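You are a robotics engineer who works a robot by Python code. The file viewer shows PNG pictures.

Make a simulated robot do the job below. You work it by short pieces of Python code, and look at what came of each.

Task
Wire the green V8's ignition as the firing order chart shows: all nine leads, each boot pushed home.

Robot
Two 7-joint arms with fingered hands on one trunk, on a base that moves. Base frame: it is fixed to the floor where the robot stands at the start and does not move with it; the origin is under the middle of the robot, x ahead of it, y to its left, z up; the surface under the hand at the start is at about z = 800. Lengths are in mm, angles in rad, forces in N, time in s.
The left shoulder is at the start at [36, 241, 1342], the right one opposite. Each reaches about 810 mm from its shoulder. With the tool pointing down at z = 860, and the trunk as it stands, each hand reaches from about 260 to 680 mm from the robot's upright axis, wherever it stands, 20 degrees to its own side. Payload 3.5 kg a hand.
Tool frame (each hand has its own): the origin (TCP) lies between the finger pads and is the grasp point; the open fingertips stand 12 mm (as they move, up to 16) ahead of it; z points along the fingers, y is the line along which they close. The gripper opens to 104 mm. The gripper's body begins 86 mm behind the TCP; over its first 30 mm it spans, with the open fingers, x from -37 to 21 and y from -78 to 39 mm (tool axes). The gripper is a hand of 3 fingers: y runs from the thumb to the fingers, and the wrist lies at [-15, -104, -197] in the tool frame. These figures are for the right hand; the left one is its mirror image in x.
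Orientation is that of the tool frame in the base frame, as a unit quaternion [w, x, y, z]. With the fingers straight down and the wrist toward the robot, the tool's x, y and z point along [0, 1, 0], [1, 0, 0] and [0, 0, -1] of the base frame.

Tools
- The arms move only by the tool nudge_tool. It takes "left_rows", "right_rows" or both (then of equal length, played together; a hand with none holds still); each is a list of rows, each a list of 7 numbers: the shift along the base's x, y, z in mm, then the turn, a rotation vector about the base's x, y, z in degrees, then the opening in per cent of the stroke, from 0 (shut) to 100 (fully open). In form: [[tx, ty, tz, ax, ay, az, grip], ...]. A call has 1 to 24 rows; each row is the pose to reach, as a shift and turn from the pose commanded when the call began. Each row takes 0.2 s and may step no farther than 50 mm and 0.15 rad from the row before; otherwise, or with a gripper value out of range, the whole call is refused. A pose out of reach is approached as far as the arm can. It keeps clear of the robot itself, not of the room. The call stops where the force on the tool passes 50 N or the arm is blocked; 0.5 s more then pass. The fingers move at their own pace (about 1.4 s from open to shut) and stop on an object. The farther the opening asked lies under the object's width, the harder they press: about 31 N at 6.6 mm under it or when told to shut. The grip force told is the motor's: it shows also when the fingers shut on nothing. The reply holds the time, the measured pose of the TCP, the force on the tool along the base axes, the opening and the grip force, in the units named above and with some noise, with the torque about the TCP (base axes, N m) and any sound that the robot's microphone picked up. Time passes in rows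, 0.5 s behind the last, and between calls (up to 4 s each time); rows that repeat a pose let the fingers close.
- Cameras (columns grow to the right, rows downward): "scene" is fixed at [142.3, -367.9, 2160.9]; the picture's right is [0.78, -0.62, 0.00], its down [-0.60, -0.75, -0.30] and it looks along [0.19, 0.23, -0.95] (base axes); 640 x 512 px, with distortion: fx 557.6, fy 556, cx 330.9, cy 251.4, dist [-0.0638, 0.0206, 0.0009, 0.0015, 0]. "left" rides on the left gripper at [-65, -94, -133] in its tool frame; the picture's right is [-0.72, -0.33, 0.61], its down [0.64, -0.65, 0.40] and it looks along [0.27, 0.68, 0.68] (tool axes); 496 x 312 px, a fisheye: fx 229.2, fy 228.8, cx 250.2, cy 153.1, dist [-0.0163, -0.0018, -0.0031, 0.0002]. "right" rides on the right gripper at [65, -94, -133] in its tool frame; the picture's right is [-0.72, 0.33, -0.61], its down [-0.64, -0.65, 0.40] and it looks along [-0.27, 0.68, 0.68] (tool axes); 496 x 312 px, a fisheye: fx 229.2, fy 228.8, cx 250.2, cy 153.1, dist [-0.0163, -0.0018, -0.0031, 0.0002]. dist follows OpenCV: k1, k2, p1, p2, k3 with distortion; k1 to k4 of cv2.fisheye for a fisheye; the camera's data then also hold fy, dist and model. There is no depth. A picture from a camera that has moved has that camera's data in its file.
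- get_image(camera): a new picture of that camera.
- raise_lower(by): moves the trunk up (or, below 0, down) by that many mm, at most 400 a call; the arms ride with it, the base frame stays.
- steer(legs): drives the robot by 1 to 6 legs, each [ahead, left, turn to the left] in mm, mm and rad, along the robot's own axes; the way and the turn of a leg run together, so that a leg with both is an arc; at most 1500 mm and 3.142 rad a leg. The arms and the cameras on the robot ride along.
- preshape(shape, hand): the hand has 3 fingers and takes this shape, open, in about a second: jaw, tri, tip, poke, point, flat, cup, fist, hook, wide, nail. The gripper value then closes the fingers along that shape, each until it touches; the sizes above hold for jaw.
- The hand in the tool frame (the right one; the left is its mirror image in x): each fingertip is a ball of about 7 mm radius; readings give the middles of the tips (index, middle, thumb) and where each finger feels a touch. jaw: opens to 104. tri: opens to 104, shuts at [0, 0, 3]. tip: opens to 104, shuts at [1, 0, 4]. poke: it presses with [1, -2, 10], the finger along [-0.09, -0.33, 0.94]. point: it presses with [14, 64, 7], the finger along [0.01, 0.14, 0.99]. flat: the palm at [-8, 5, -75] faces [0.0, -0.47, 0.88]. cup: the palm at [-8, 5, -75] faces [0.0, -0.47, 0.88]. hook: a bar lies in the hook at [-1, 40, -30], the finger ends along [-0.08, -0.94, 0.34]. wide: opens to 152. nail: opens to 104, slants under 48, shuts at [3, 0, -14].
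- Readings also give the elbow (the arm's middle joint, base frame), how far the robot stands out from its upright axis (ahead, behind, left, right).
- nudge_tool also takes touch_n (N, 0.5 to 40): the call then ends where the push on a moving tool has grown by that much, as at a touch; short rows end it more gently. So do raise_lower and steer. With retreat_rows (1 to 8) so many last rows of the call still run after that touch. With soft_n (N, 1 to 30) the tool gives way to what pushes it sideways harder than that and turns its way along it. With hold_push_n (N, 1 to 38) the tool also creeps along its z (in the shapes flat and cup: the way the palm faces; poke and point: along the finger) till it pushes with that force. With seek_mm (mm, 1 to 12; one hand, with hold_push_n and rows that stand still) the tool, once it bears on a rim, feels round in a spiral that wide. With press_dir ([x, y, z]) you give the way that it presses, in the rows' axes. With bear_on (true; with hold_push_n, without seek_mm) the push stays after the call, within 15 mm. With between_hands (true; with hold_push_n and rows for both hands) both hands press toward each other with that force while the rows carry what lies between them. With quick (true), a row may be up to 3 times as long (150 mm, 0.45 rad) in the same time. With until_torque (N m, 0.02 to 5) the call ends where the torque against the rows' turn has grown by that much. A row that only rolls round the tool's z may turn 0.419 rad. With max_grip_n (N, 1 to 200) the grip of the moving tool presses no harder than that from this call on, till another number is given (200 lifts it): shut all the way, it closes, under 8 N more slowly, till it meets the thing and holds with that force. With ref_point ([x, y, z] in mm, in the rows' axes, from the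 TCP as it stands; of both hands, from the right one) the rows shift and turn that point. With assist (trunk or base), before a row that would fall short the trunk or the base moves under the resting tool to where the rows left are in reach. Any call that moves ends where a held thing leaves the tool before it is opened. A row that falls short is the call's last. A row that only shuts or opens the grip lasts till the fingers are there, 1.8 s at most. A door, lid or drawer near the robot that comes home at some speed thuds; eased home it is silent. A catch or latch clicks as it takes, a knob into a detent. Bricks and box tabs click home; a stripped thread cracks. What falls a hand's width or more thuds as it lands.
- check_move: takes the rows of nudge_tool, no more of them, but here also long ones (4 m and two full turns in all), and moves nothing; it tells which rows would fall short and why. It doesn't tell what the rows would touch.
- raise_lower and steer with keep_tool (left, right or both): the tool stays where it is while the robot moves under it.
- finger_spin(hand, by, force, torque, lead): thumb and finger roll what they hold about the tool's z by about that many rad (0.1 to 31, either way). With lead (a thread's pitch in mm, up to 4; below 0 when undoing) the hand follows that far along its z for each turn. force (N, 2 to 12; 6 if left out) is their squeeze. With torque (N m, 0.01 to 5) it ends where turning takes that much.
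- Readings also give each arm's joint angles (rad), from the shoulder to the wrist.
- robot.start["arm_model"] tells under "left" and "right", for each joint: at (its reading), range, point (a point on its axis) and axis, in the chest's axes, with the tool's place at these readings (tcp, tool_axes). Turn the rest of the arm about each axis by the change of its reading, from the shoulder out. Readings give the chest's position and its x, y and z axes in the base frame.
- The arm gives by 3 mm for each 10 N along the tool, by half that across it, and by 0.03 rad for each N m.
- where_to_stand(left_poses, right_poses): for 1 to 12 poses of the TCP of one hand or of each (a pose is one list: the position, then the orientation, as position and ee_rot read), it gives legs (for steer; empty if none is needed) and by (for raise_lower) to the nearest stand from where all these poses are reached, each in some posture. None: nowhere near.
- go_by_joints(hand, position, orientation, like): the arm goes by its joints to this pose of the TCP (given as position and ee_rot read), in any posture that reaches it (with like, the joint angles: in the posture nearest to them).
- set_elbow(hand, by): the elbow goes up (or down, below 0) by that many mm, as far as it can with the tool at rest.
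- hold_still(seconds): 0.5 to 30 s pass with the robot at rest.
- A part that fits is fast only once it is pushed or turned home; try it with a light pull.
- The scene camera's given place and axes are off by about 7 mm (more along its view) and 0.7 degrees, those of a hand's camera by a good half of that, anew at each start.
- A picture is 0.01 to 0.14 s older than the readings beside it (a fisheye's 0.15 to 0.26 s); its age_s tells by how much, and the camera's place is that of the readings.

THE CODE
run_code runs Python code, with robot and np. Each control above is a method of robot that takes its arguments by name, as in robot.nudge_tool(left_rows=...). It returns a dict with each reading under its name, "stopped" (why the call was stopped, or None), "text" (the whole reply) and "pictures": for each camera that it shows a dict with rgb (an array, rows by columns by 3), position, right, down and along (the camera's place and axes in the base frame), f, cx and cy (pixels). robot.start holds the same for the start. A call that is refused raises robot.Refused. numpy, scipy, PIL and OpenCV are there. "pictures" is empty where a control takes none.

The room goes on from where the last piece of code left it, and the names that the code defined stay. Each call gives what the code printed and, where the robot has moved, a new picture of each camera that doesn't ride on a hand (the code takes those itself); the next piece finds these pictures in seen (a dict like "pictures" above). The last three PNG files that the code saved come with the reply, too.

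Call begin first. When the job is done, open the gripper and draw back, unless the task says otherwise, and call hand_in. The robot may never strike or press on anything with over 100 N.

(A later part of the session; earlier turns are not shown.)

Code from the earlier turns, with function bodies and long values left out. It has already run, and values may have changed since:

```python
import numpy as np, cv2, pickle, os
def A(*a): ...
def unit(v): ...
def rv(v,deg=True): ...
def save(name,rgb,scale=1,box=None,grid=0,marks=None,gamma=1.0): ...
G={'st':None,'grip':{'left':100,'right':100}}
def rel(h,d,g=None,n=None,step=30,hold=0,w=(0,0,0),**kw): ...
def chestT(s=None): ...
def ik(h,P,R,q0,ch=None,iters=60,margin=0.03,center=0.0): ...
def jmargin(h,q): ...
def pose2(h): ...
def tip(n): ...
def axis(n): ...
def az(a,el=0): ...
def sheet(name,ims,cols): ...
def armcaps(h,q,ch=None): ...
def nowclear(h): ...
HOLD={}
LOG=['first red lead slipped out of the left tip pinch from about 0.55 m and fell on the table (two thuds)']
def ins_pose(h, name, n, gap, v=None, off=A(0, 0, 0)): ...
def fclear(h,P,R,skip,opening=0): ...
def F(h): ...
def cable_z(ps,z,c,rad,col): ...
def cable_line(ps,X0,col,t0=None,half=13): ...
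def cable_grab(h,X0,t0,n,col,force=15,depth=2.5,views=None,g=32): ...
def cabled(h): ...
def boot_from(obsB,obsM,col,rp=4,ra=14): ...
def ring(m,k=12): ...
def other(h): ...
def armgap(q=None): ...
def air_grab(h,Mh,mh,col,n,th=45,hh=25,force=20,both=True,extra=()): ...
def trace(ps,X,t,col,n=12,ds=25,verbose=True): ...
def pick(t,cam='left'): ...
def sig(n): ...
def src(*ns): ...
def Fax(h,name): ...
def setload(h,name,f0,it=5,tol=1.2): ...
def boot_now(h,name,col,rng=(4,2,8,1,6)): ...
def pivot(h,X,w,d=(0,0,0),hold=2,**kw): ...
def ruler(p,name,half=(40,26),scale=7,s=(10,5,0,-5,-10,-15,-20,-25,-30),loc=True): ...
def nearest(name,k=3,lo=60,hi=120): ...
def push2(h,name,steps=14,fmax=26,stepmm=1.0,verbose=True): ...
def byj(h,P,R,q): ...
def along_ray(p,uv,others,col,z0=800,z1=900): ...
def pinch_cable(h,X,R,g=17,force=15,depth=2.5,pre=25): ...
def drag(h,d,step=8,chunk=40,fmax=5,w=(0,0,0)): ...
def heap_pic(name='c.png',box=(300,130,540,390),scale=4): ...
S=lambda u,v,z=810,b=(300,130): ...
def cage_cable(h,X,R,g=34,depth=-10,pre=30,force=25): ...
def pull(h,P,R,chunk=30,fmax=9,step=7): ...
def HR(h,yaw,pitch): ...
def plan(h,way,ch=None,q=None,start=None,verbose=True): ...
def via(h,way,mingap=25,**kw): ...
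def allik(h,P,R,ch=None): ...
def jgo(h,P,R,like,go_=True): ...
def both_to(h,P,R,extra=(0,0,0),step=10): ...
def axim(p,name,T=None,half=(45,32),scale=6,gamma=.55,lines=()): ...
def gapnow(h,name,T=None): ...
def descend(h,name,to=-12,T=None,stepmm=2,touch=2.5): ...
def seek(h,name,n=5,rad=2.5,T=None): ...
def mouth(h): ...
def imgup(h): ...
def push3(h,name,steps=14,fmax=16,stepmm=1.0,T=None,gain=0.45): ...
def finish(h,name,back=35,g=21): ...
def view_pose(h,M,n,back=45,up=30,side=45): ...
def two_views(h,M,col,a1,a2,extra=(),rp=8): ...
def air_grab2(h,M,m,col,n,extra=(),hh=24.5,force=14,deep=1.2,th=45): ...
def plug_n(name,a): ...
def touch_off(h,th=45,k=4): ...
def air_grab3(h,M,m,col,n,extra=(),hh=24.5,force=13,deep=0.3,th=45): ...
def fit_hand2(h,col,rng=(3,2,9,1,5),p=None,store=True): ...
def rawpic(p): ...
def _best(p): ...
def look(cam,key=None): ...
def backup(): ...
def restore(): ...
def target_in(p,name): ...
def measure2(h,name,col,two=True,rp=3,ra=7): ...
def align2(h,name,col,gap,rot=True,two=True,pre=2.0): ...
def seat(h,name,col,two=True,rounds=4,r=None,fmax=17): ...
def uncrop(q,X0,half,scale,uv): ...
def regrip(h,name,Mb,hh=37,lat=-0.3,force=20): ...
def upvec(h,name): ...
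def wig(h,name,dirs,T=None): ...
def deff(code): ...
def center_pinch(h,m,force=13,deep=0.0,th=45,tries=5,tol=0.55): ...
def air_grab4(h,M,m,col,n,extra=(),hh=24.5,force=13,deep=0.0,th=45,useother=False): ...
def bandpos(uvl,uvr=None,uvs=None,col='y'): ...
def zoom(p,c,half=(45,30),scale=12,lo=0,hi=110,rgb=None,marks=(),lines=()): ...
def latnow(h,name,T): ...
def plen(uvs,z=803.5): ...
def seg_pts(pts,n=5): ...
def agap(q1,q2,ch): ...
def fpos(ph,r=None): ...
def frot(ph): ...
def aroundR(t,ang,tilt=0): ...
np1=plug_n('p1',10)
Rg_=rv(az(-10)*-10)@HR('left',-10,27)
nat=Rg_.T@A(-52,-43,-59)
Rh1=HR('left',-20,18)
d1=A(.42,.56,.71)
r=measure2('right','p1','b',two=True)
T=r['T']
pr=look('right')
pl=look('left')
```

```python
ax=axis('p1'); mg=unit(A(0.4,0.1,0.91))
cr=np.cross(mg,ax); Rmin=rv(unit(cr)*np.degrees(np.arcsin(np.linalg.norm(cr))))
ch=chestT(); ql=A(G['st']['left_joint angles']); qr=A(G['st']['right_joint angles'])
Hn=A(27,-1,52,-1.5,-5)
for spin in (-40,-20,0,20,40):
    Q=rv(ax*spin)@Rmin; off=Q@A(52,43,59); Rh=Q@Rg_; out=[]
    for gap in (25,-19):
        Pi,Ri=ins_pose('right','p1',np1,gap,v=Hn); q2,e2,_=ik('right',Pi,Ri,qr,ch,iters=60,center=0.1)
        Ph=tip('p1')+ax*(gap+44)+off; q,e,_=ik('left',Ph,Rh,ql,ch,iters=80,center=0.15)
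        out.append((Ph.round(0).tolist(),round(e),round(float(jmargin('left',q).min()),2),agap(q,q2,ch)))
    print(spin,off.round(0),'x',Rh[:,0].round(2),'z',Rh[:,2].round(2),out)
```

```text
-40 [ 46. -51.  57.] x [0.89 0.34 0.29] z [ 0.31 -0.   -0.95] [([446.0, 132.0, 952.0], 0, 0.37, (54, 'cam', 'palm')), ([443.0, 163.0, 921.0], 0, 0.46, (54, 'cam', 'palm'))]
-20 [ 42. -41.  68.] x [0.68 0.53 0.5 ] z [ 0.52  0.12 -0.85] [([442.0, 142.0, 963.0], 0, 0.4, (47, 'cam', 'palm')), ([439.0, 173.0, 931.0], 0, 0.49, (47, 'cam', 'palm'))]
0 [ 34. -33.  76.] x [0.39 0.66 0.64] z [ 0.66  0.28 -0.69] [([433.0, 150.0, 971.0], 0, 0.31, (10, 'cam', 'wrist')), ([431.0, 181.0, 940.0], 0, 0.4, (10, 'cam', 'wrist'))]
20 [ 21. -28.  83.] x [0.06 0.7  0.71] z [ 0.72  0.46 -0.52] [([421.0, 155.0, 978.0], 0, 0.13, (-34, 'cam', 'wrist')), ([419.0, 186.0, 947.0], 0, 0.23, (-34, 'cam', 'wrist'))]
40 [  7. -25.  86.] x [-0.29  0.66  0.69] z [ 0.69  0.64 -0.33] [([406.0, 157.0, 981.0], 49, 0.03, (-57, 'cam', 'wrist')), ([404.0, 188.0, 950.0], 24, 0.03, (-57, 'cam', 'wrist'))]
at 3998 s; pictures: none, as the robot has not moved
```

```python
Rh1=rv(az(-18)*28)@HR('left',-18,22); d1=A(38,-8,78)
Ph=tailpos('right')+unit(d1)*84; q,e,_=ik('left',Ph,Rh1,ql,ch,iters=80,center=0.15); print(Ph.round(0),Rh1[:,0].round(2),agap(q,qr,ch))
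assert agap(q,qr,ch)[0]>22
ok=carry2('right',*pose2('right'),d1,Rh1,L=82,chunk=10,ach=5)
r=measure2('right','p1','b',two=True); T=r['T']
sheet('a.png',r['ims'],2)
pr=look('right'); pl=look('left')
sheet('b.png',[pr['rgb'],pl['rgb']],2); print(T-tip('p1'),F('left'),G['st']['right_fingertips'],G['st']['right_grip_force'])
```

```text
[442. 179. 973.] [0.27 0.84 0.47] (24, 'cam', 'wrist')
[395. 194. 889.] [-0.5  0.2 -0.4] [439. 221. 958.] [ 0.3 -0.3  0.9] w 5.5 d 78
[394. 195. 889.] [-0.6  1.9 -1. ] [443. 216. 966.] [-0.7 -1.   0.7] w 5.2 d 85
[398. 195. 891.] [-0.5  0.7 -0.1] [443. 205. 968.] [-0.1 -0.2  1.3] w 5.2 d 80
[395. 194. 887.] [-0.4  0.1 -0.7] [441. 196. 970.] [ 0.3 -0.4  0.6] w 5.2 d 84
[395. 195. 890.] [-0.2  0.7 -0.3] [441. 186. 970.] [ 1.1  0.6 -0.6] w 5.5 d 81
[396. 195. 892.] [-0.6  1.   0.5] [443. 181. 971.] [-0.2  1.2  0.6] w 5.5 d 81
hold [29.  -1.2 64.8 -1.9 -9.7] score 15 | lat [-9.7  1.7  2.3] gap 26.2 tilt 20.6 [(1, True), (0, False)] sin 0.68 [-1.   0.2 -0.9]
[ 0.43 -2.01 -0.36] [-0.05  0.5   0.19] [[1.3, 10.8, 5.0], [-8.4, -2.3, -58.3], [2.0, -14.7, 3.9]] 9.1
at 4006 s; pictures: scene, a.png, b.png
```

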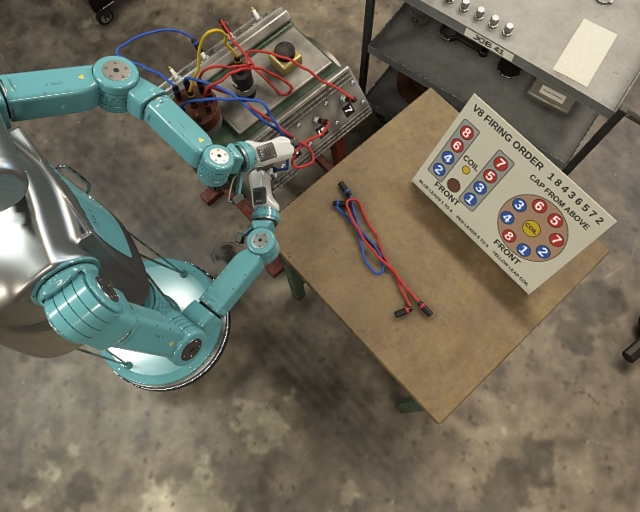

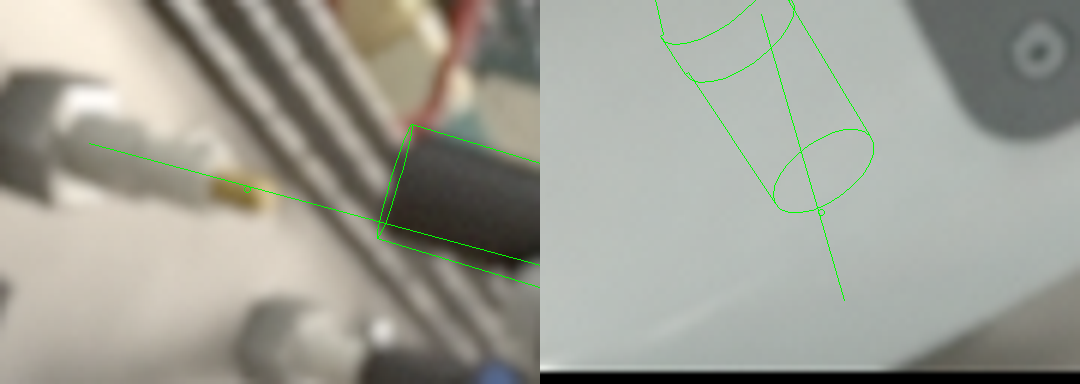

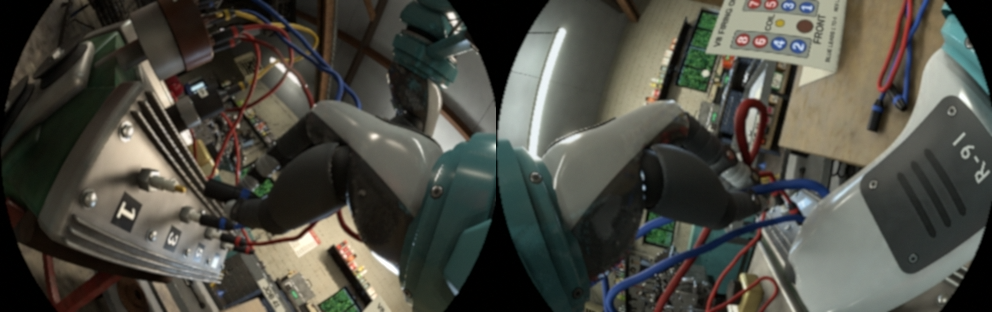

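```python
T=tip('p1')+A(0.4,-2.1,-0.4)
d1=A(20,-10,82)
Pi,Ri=ins_pose('right','p1',plug_n('p1',16),22,off=T-tip('p1'))
plan('right',[(Pi,Ri),ins_pose('right','p1',plug_n('p1',16),-21)])
ok=carry2('right',Pi,Ri,d1,Rh1,L=82,chunk=10,ach=5)
H1=HOLD['right'].copy()
r=measure2('right','p1','b',two=True)
sheet('a.png',r['ims'],2)
pr=look('right'); pl=look('left')
sheet('b.png',[pr['rgb'],pl['rgb']],2); print(r['T']-tip('p1'),F('left'),G['st']['right_fingertips'],G['st']['right_grip_force'],np.round(G['st']['right_joint angles'],2))
```

```text
right path: margin 0.14 clear 63 armgap 24 [ 0.  -0.3 -0.   1.4  1.9 -0.5 -2.6]
[396. 196. 888.] [0.3 0.6 0.3] [440. 180. 972.] [-0.6  0.7 -0.3] w 7.0 d 85
[397. 195. 890.] [-0.6  1.   0. ] [433. 176. 972.] [ 0.1 -0.4  1. ] w 7.0 d 81
[397. 194. 888.] [-0.7  0.  -0.3] [430. 177. 972.] [-0.1  0.3  0.5] w 7.0 d 82
[395. 194. 887.] [ 1.1  0.1 -0.3] [424. 173. 973.] [ 0.7  0.7 -1. ] w 7.0 d 83
[396. 195. 885.] [-0.5 -0.4 -0.1] [418. 173. 971.] [ 0.1  0.4 -0.4] w 7.0 d 81
hold [27.3 -1.4 56.1 -2.  -6.1] score 18 | lat [ 6.1 -0.8 -1.2] gap 25.4 tilt 9.3 [(1, True), (0, False)] sin 0.46 [-0.2 -0.1 -0.3]
[-0.14 -0.38 -0.55] [-0.15  0.31  0.01] [[-0.4, 10.8, 4.9], [-8.4, -2.3, -58.3], [0.3, -14.3, 3.6]] 9.2 [-0.   -0.07 -0.16  1.57  1.87 -0.33 -2.38]
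at 4011 s; pictures: scene, a.png, b.png
```

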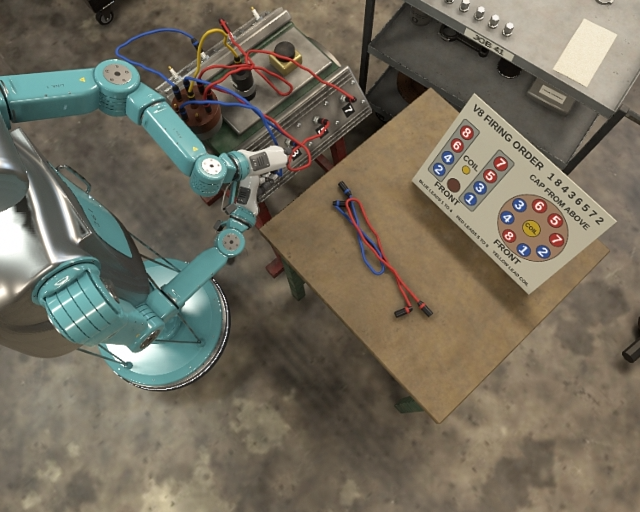

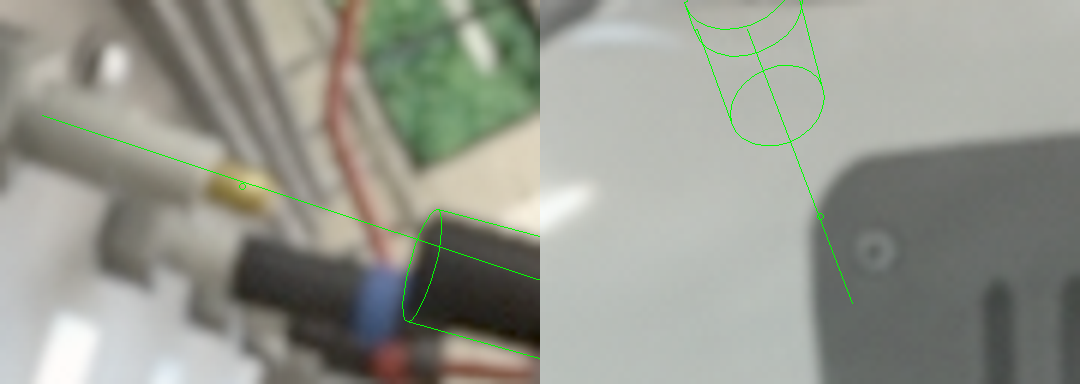

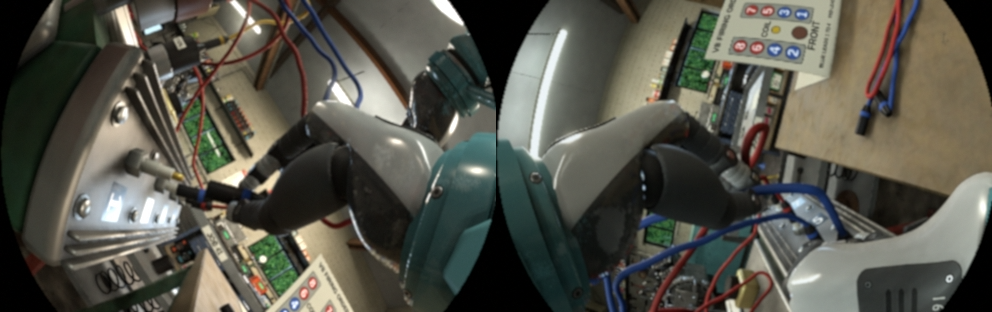

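```python
deff('''
def over2(h,name,T,gap,rot,d,L,Rh=None):
    # like put_over, but the holder moves in the same call
    P,R=pose2(h); Mt,mt=hand_model(h,HOLD[h]); ax=axis(name); m=R@mt
    w=np.cross(m,-ax); ang=np.degrees(np.arcsin(min(1,np.linalg.norm(w))))*rot
    R2=rv(unit(w)*ang)@R; P2=T+ax*gap-R2@Mt
    return carry2(h,P2,R2,d,pose2(other(h))[1] if Rh is None else Rh,L=L,chunk=12,ach=6)
''')
d1=A(24,-10,82)
over2('right','p1',T,10,0.75,d1,82,Rh1)
r=measure2('right','p1','b',two=False)
sheet('a.png',r['ims'],1); print(r['T']-tip('p1'),F('left'))
```

```text
[395. 199. 879.] [-0.1 -1.   0.6] [419. 177. 967.] [-0.1  0.9  0.2] w 5.9 d 83
[393. 204. 878.] [-0.4  0.6  0.6] [420. 183. 963.] [-0.7  0.5 -0.1] w 5.9 d 81
hold [27.4 -1.3 54.2 -1.4 -5. ] score 29 | lat [1.6 0.4 0.3] gap 12.1 tilt 4.4 [(1, True)]  [0. 0. 0.]
[-0.51 -0.32 -0.67] [-0.52  0.46  0.16]
at 4013 s; pictures: scene, a.png
```

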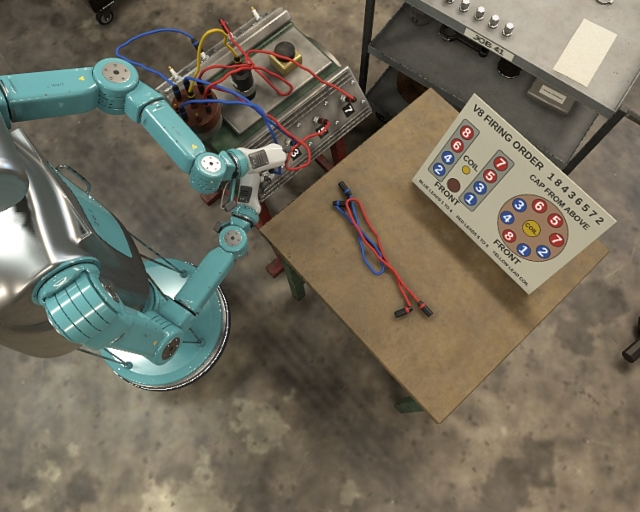

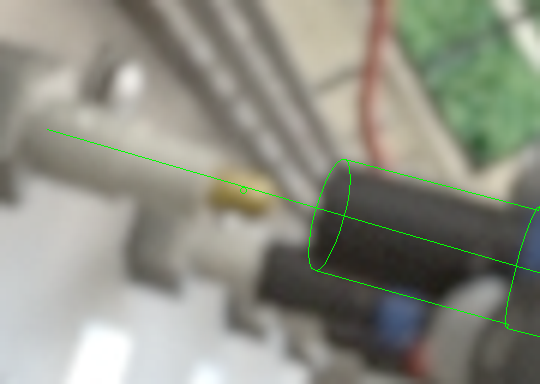

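```python
T=r['T']; d1=A(27,-10,82)
over2('right','p1',T,5.5,0.7,d1,82,Rh1)
r=measure2('right','p1','b',two=False); T=r['T']
sheet('a.png',r['ims'],1); print(r['T']-tip('p1'),F('left'))
```

```text
[392. 208. 872.] [0.1 0.7 0.3] [423. 186. 957.] [-0.3  0.1  0.1] w 5.9 d 82
hold [27.4 -1.3 53.2 -1.3 -4.9] score 28 | lat [ 0.9 -0.5 -0.6] gap 6.5 tilt 2.5 [(1, True)]  [-0. -0. -0.]
[-1.06  0.12 -1.1 ] [0.11 0.03 0.38]
at 4014 s; pictures: scene, a.png
```

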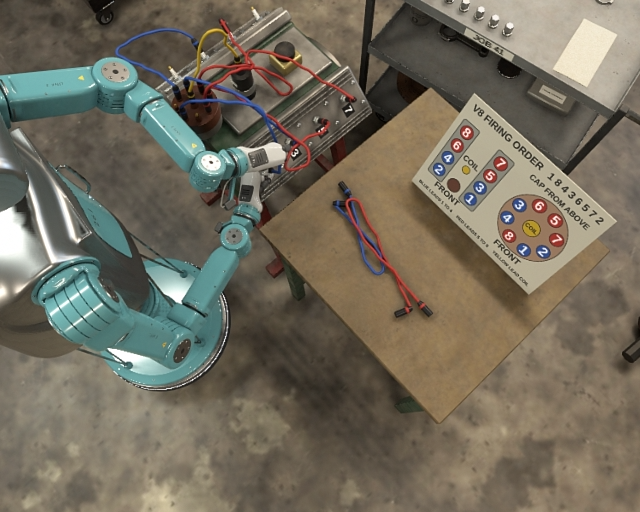

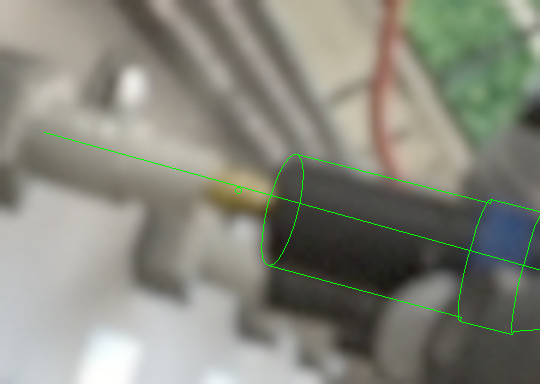

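```python
deff('''
def relboth(h,d,do=None,hold=2,**kw):
    o=other(h); do=d if do is None else do
    ra=[[*map(float,d),0.,0.,0.,float(G['grip'][h])]]*(1+hold); rb=[[*map(float,do),0.,0.,0.,float(G['grip'][o])]]*(1+hold)
    r=upd(robot.nudge_tool(**{h+'_rows':ra,o+'_rows':rb},**kw))
    if r['stopped']: print('STOPPED:',r['stopped'])
    return r
def descend2(h,name,T,to=-11,stepmm=2,fmax=2.8):
    ax=axis(name); f0=F(h)@ax
    for i in range(14):
        g=gapnow(h,name,T)[0] if isinstance(gapnow(h,name,T),tuple) else gapnow(h,name,T)
        if g<to+0.7: break
        r=relboth(h,-ax*min(stepmm,g-to)); f=F(h); print('  gap',np.round(gapnow(h,name,T),1) if not isinstance(gapnow(h,name,T),tuple) else [np.round(x,1) for x in gapnow(h,name,T)],'F %.1f'%(f@ax),(f-ax*(f@ax)).round(1))
        if r['stopped'] or f@ax>fmax: break
''')
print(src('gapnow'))
relboth('right',-r['lat'])
descend2('right','p1',T)
print(pinch_lat('right','p1',T),F('left'))
_=look2('right','p1',T,'b',fit=False,oth=False) 
```

```text
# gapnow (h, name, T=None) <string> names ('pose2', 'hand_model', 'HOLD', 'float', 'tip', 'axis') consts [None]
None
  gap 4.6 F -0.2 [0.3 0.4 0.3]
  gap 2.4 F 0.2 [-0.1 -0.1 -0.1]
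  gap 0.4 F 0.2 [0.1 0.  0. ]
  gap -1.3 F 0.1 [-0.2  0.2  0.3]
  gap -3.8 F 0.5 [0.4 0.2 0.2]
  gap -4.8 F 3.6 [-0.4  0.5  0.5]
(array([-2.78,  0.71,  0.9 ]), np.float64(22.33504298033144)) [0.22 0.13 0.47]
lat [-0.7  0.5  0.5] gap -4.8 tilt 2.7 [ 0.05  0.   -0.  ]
at 4020 s; pictures: scene, a.png
```

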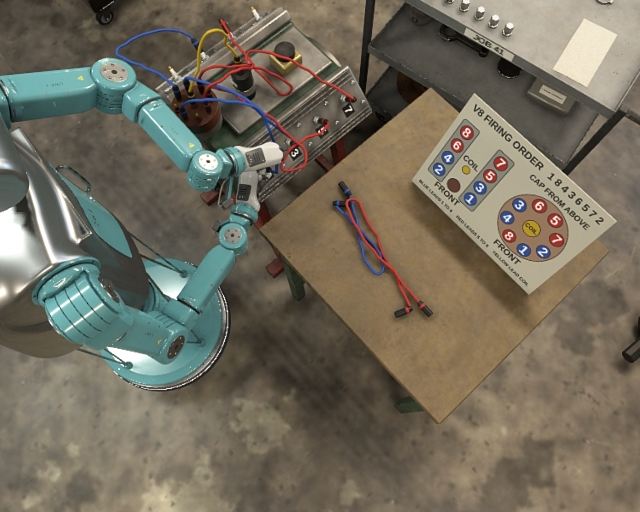

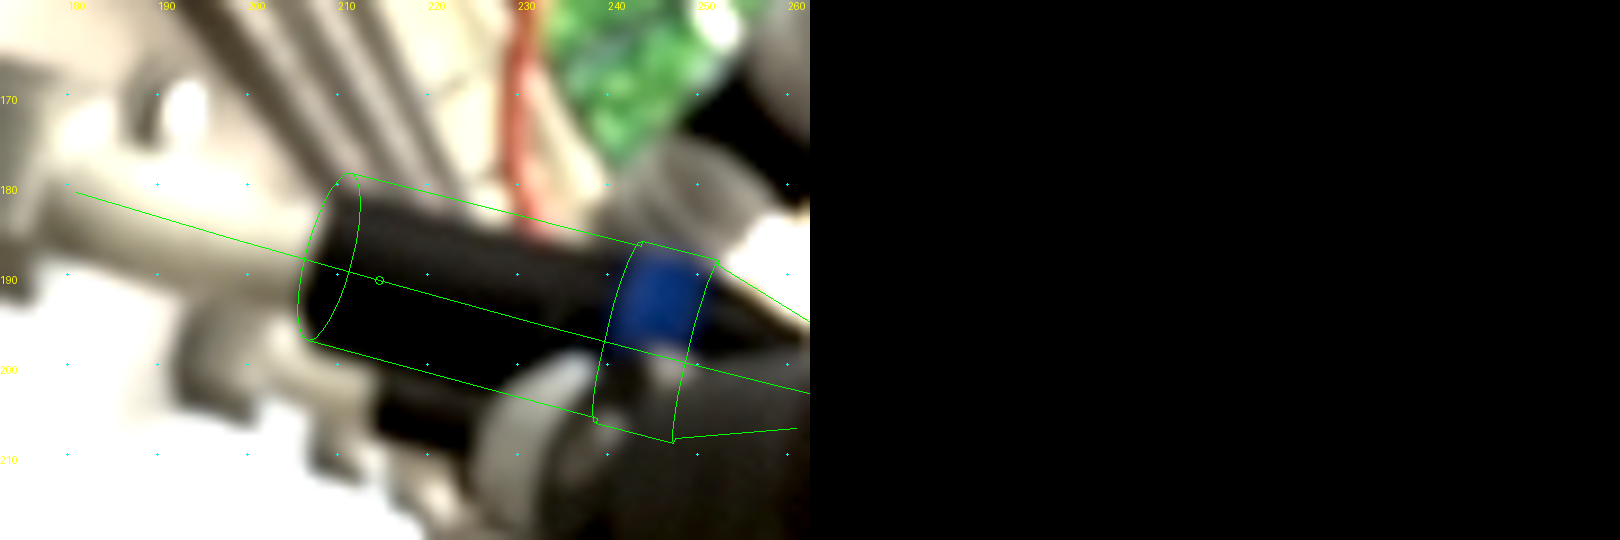

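```python
pl_=pinch_lat('right','p1',T)[0]
relboth('right',-pl_*0.9,do=-pl_*2.0)
print(pinch_lat('right','p1',T),F('right'))
descend2('right','p1',T,stepmm=1.5,fmax=3.5)
print(pinch_lat('right','p1',T),F('left'))
_=look2('right','p1',T,'b',fit=False,oth=False) 
```

```text
(array([-0.03, -0.49, -0.49]), np.float64(21.46235013135876)) [0.64 0.47 1.86]
  gap -6.8 F 2.4 [0.4 0.4 0.4]
  gap -6.6 F 3.0 [0.4 0.4 0.3]
  gap -8.0 F 4.6 [0.2 0.3 0.3]
(array([ 0.42, -0.15, -0.17]), np.float64(19.163619188600194)) [-0.12 -0.01  0.82]
lat [ 2.6 -0.4 -0.6] gap -8.0 tilt 2.6 [ 0.05  0.   -0.  ]
at 4024 s; pictures: scene, a.png
```

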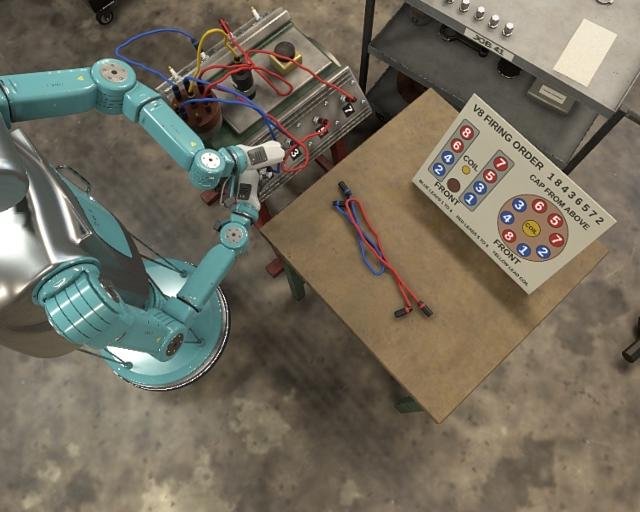

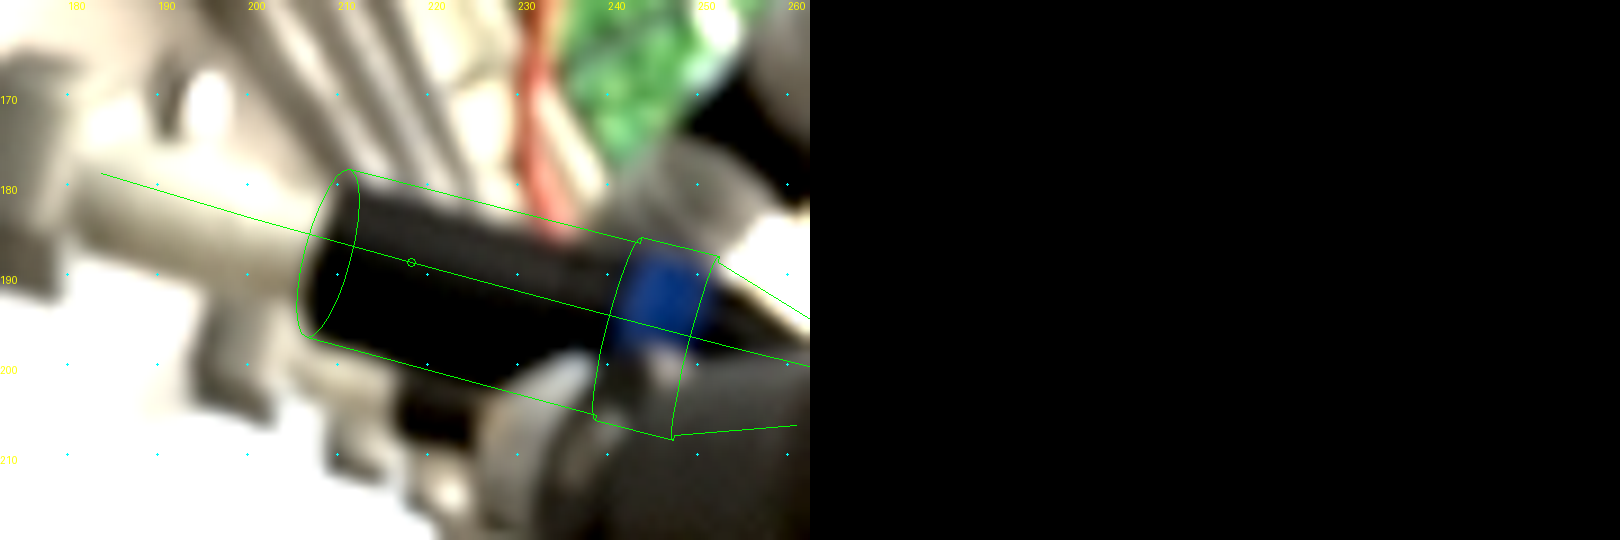

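```python
rel('left',-axis('p1')*3,hold=1)
push3('right','p1',steps=6,fmax=7.5,T=T)
print(pinch_lat('right','p1',T),F('left'))
_=look2('right','p1',T,'b',fit=False,oth=False,lo=0,hi=220) 
```

```text
1 gap -9.5 [-0.4  0.3  0.3] F 4.6 [ 0.2 -0.1 -0.1]  5.6 [1.2, -14.4, 2.8]
 2 gap -9.5 [0.1 0.4 0.4] F 5.9 [-0.2  0.1  0.1]  5.6 [0.3, -14.0, 3.1]
 3 gap -10.1 [0.5 0.3 0.3] F 6.6 [-0.3 -0.  -0. ]  5.6 [0.3, -14.0, 3.1]
 4 gap -11.2 [ 1.  -0.2 -0.2] F 7.7 [-0.2  0.1  0.1]  5.5 [0.3, -14.0, 3.1]
(array([ 0.87, -0.47, -0.53]), np.float64(16.034386742456785)) [-0.09 -0.14  1.02]
lat [ 3.3 -1.  -1.2] gap -11.2 tilt 2.7 [ 0.05 -0.   -0.  ]
at 4028 s; pictures: scene, a.png
```

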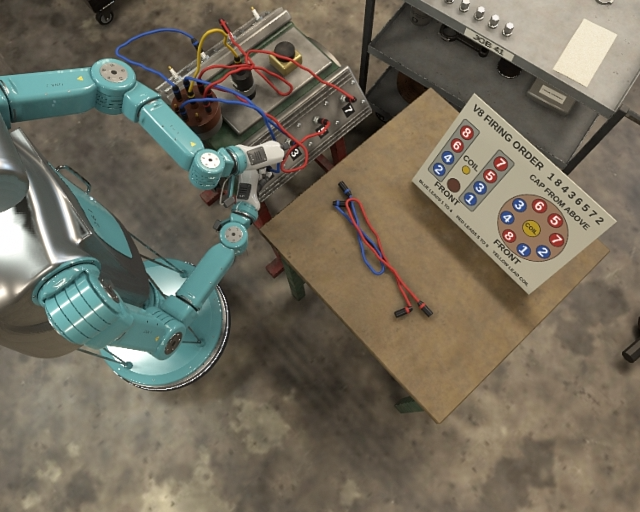

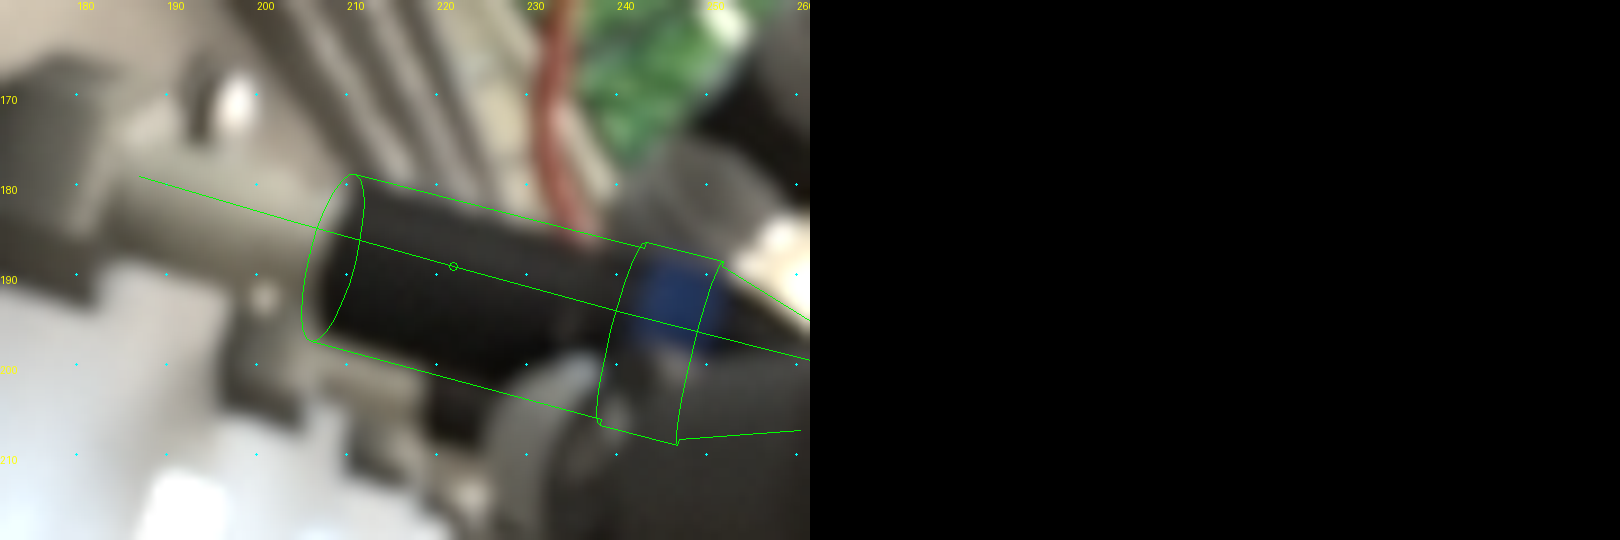

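```python
P,R=pose2('right'); ax=axis('p1'); np1=unit(-(R[:,2]-ax*(R[:,2]@ax)))
T=T+A(0.7,-0.3,-0.3)
regrip2('right','p1','b',T,np1,th=50)
print(F('left'),F('right'),G['st']['right_grip_force'])
_=look2('right','p1',T,'b',fit=False,oth=False,lo=0,hi=220) 
```

```text
free boot: gap -11.0 lat [ 3.9  0.2 -0.1] tilt 1.3 [ 0.2  -0.35 -0.04]
open [ 0.2 -1.   0.2]
6 right w 11.7 gf 5.7 tips [[0.7, 11.0, 4.3], [-8.9, -3.0, -53.3], [-0.4, -16.6, 2.7]] touch [[1.0, 6.6, 3.7], None, [0.0, -9.4, 2.4]]
20 right w 9.0 gf 19.9 tips [[1.8, 10.3, 4.4], [-8.8, -2.0, -58.4], [0.3, -13.7, 2.4]] touch [[0.9, 6.7, 4.2], None, [0.3, -10.8, 2.7]]
(-0.059557595436785515, array([0.37, 0.08, 0.05]))
[-0.38 -0.11  0.89] [0.37 0.12 0.01] 19.9
lat [0.3 0.4 0.4] gap -12.7 tilt 0.1 [ 0. -0. -0.]
at 4037 s; pictures: scene, a.png
```

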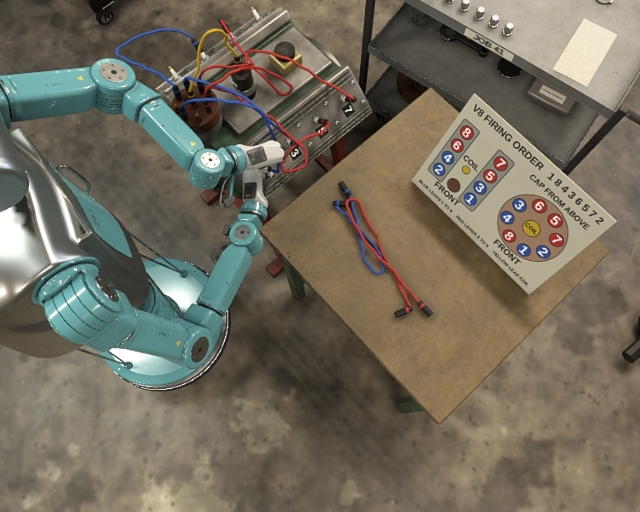

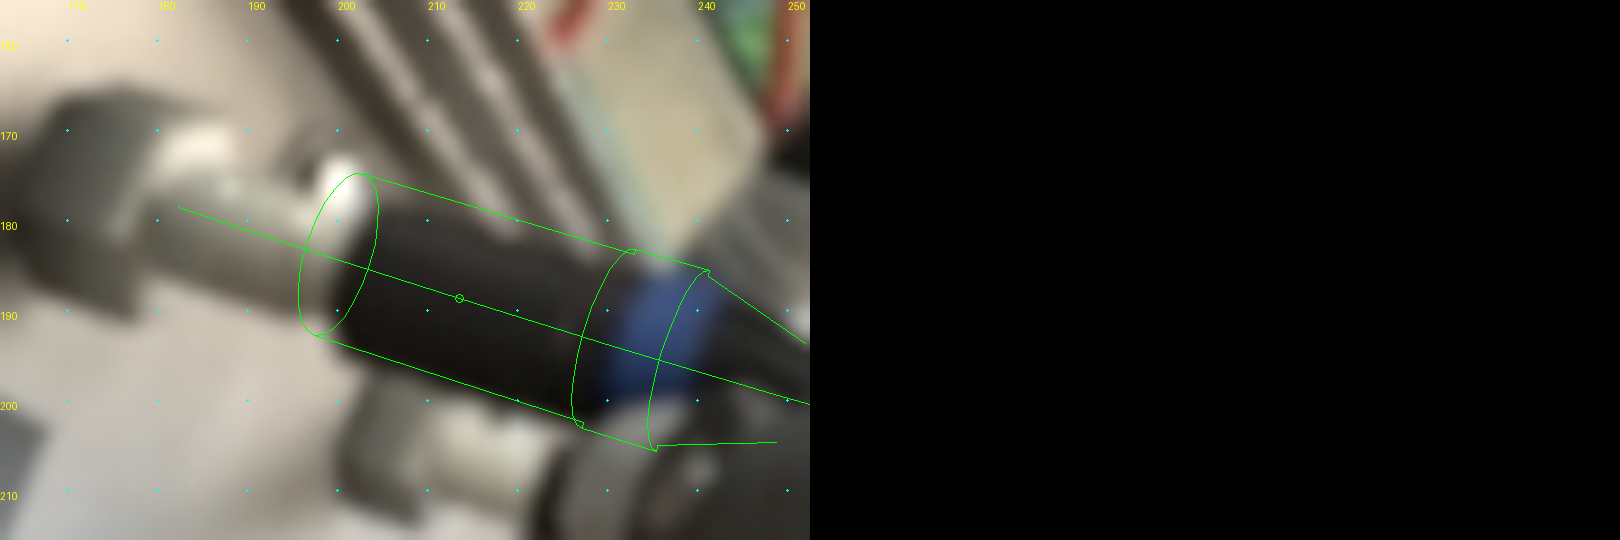

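```python
rel('left',-axis('p1')*4,hold=1)
res=push2('right','p1',steps=19,fmax=20); print(res)
_=look2('right','p1',T,'b',fit=False,oth=False,lo=0,hi=220) 
```

```text
1 went 0.3 [-0.   0.2  0.2] F 1.0 [-0.3  0.5  0.5]  8.5 20.1 [0.3, -13.7, 2.4]
 2 went 1.3 [-0.9 -0.5 -0.4] F 2.9 [0.3 1.  1. ]  8.5 20.0 [0.3, -13.7, 2.4]
 3 went 1.2 [-0.5 -0.6 -0.6] F 5.2 [-0.4  1.   1. ]  8.5 20.0 [0.3, -13.7, 2.4]
 4 went 1.2 [-0.5 -0.6 -0.6] F 5.5 [0.2 1.2 1.2]  8.5 20.2 [0.3, -13.7, 2.4]
 5 went 1.9 [-0.9 -0.3 -0.3] F 5.8 [-0.7  0.8  0.8]  8.5 20.1 [-1.5, -14.3, 3.3]
 6 went 1.2 [ 0.3 -0.  -0.1] F 7.1 [-0.5  0.4  0.4]  8.8 19.8 [-0.2, -13.9, 2.8]
 7 went 1.2 [ 0.4 -0.2 -0.2] F 8.2 [-0.5  0.8  0.9]  8.8 19.8 [0.0, -14.4, 1.8]
 8 went 2.2 [ 0.6 -0.1 -0.1] F 9.6 [-0.1  1.4  1.4]  8.8 19.4 [0.0, -14.4, 1.8]
 9 went 3.1 [ 0.7 -0.1 -0.2] F 11.3 [-0.4  0.7  0.7]  8.8 20.4 [-0.8, -14.4, 2.3]
10 went 3.3 [0.9 0.2 0.1] F 13.1 [-0.8  1.6  1.6]  8.8 20.6 [-0.8, -14.4, 2.3]
11 went 3.2 [ 0.6 -0.1 -0.1] F 13.4 [-0.4  0.7  0.8]  8.8 20.2 [-0.8, -14.4, 2.3]
12 went 3.0 [ 0.2 -0.3 -0.3] F 15.0 [-0.4  1.5  1.6]  8.8 20.0 [-0.8, -14.4, 2.3]
13 went 6.8 [0.6 0.2 0.2] F 11.2 [-0.1  1.2  1.2] snap 8.7 20.4 [-0.3, -14.0, 0.8]
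snap
lat [1.2 0.5 0.5] gap -19.4 tilt 0.5 [0.01 0.   0.  ]
at 4047 s; pictures: scene, a.png
```

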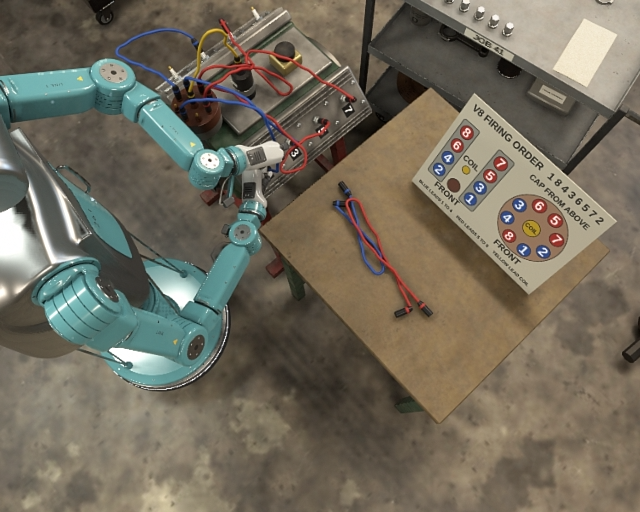

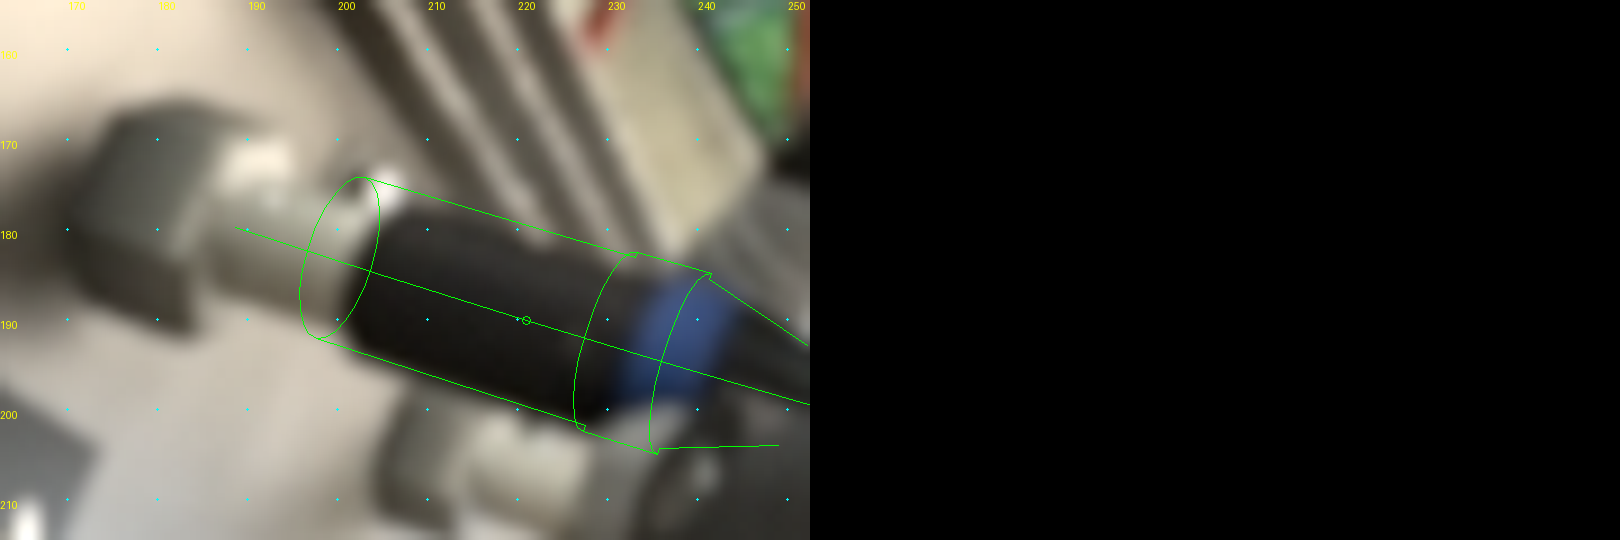

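```python
push2('right','p1',steps=5,fmax=17)
finish2('right','p1',back=40,g=26)
pr=look('right')
sheet('a.png',[ruler(pr,'p1',loc=False),ruler(pr,'p3',loc=False)],2); save('b.png',pr['rgb'],scale=2)
```

```text
1 went 0.9 [ 0.1 -0.4 -0.4] F 11.7 [-0.4  0.7  0.8]  8.8 19.9 [0.5, -14.5, 3.4]
 2 went 0.9 [ 0.5 -0.5 -0.6] F 12.9 [-0.4  1.6  1.7]  8.8 20.2 [0.0, -14.5, 2.8]
 3 went 1.2 [ 0.4 -0.4 -0.4] F 14.1 [-0.3  1.6  1.6]  8.8 20.2 [0.0, -14.5, 2.8]
 4 went 1.2 [0.9 0.3 0.2] F 16.3 [-1.5  1.1  1.2]  8.8 20.4 [-1.3, -13.8, 1.8]
 5 went 1.4 [1.1 0.4 0.4] F 17.4 [-1.9  1.8  1.9]  8.8 20.2 [-1.3, -13.8, 1.8]
home push 21.9
pull -2.0 
pull -3.4 
released None [-0.2  0.1  0.3]
at 4062 s; pictures: scene, a.png, b.png
```

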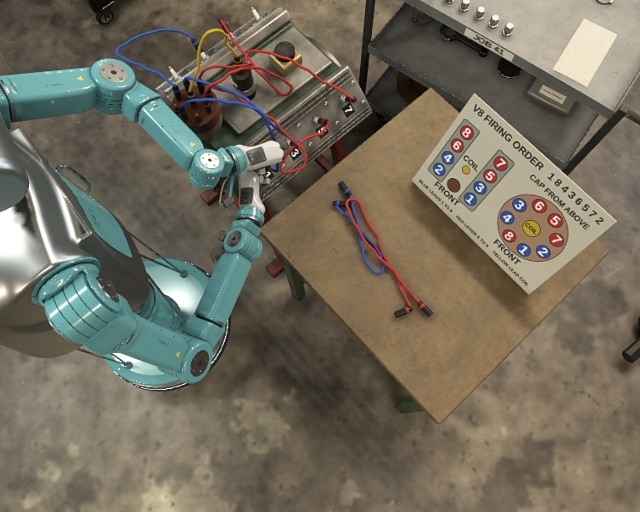

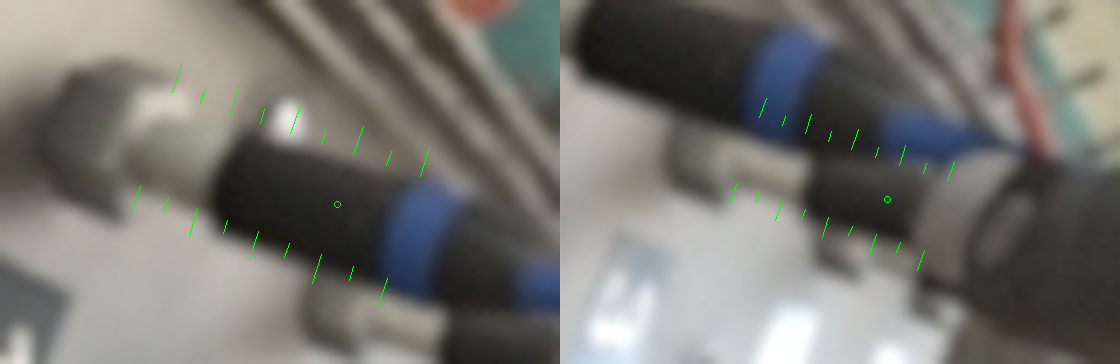

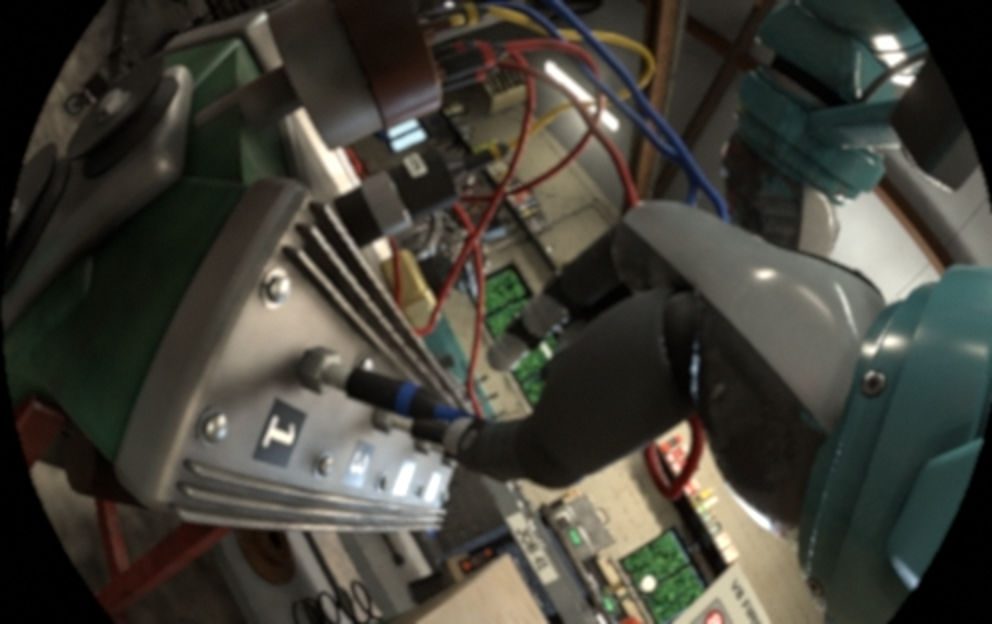

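```python
P,R=pose2('right'); rel('right',-R[:,2]*50+A(0,-20,0),n=7,touch_n=3,g=30,max_grip_n=200); print(F('right'))
via('right',[(A(270,-20,980),HR('right',20,35))])
t1=tip('p1')+axis('p1')*26; print(t1.round(0),(pose2('left')[0]-t1).round(0))
ok=pull('left',t1+A(-5,0,80),rv(az(15)*25)@HR('left',15,22),chunk=15,fmax=3,step=6)
ok=ok and pull('left',t1+A(-42,-10,68),rv(az(45)*20)@HR('left',45,15),chunk=15,fmax=3,step=6)
pr=look('right'); save('b.png',pr['rgb'],scale=2); print(np.round(G['st']['left_joint angles'],2))
```

```text
[ 1.8  0.1 -0.6]
right path: margin 0.16 clear 189 armgap -2 [-0.4  0.4  0.3  2.4  1.  -0.7 -0.4]
Traceback (most recent call last):
  File "code575", line 2, in <module>
    via('right',[(A(270,-20,980),HR('right',20,35))])
    ~~~^^^^^^^^^^^^^^^^^^^^^^^^^^^^^^^^^^^^^^^^^^^^^^
Halt: no path
at 4065 s; pictures: scene
```

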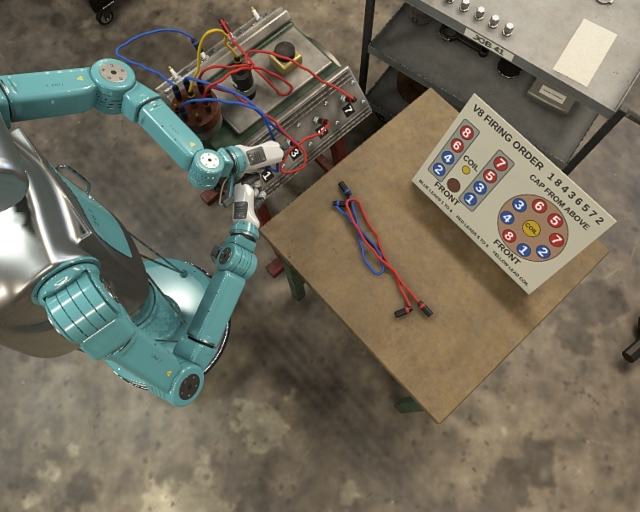

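```python
ql=A(G['st']['left_joint angles']); qr=A(G['st']['right_joint angles'])
print(agap(ql,qr,chestT()),F('left'),F('right'))
for h,q in (('left',ql),('right',qr)):
    c=armcaps(h,q); print(h,pose2(h)[0].round(0),{k:(c[k][0].round(0).tolist(),c[k][1].round(0).tolist()) for k in ('wrist','cam','palm')})
```

```text
(-25, 'cam', 'palm') [-0.9  0.9  1.7] [ 1.8  0.1 -0.6]
left [425. 201. 938.] {'wrist': ([246.0, 204.0, 1072.0], [310.0, 198.0, 1038.0]), 'cam': ([264.0, 150.0, 985.0], [240.0, 144.0, 989.0]), 'palm': ([327.0, 196.0, 1023.0], [409.0, 173.0, 1015.0])}
right [340. 165. 923.] {'wrist': ([181.0, 21.0, 987.0], [232.0, 72.0, 978.0]), 'cam': ([176.0, 101.0, 922.0], [153.0, 92.0, 918.0]), 'palm': ([246.0, 88.0, 970.0], [297.0, 152.0, 993.0])}
at 4065 s; pictures: none, as the robot has not moved
```

```python
LOG.append('right hand brushed the left hand camera (~2 N) while backing from plug 1')
rel('right',A(8,-20,-22),n=4,touch_n=3); print(F('left'),F('right'))
rel('right',A(-10,-110,0),n=8,touch_n=3); print(F('left'),F('right'),nowclear('right'))
print(agap(A(G['st']['left_joint angles']),A(G['st']['right_joint angles']),chestT()))
via('right',[(A(330,-100,980),HR('right',20,35))])
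t1=tip('p1')+axis('p1')*26; print(t1.round(0),(pose2('left')[0]-t1).round(0))
ok=pull('left',t1+A(-5,0,80),rv(az(15)*25)@HR('left',15,22),chunk=15,fmax=3,step=6)
ok=ok and pull('left',t1+A(-42,-10,68),rv(az(45)*20)@HR('left',45,15),chunk=15,fmax=3,step=6)
pr=look('right'); save('b.png',pr['rgb'],scale=2); print(np.round(G['st']['left_joint angles'],2))
```

```text
[-0.4 -0.2  1.5] [0.5 0.7 0.8]
[0.7 0.6 0.5] [ 0.1 -0.3 -0.2] {'upper': 441, 'fore': 191, 'wrist': 150, 'cam': 181, 'palm': 152}
(85, 'cam', 'palm')
right path: margin 0.49 clear 173 armgap 118 [-0.4  1.   0.2  2.   1.3 -0.3 -0.3]
[397. 213. 865.] [ 29. -10.  73.]
[413. 208. 940.] [ 0.4 -0.   0.7] [ 0.1  0.5 -0. ] sp 1.3  122
[404. 209. 943.] [ 0.2  0.4 -0.4] [-0.  -0.1  0.3] sp 1.3  133
[393. 214. 944.] [ 0.4 -0.2  0. ] [-0.4  0.1  0.4] sp 1.3  145
[380. 212. 939.] [-0.   0.2  0.2] [ 0.1  0.5 -0. ] sp 1.3  146
  off left 11.7 mm 10.1 deg
[378. 212. 939.] [-0.1  0.2  0.7] [0.6 0.  0.3] sp 1.3  146
  off left 25.4 mm 21.1 deg
[378. 212. 939.] [0.5 0.5 0.2] [-0.2  0.8  0.1] sp 1.3  147
[ 1.17 -0.41 -1.6   0.87  0.17 -1.88  1.48]
at 4080 s; pictures: scene, b.png
```

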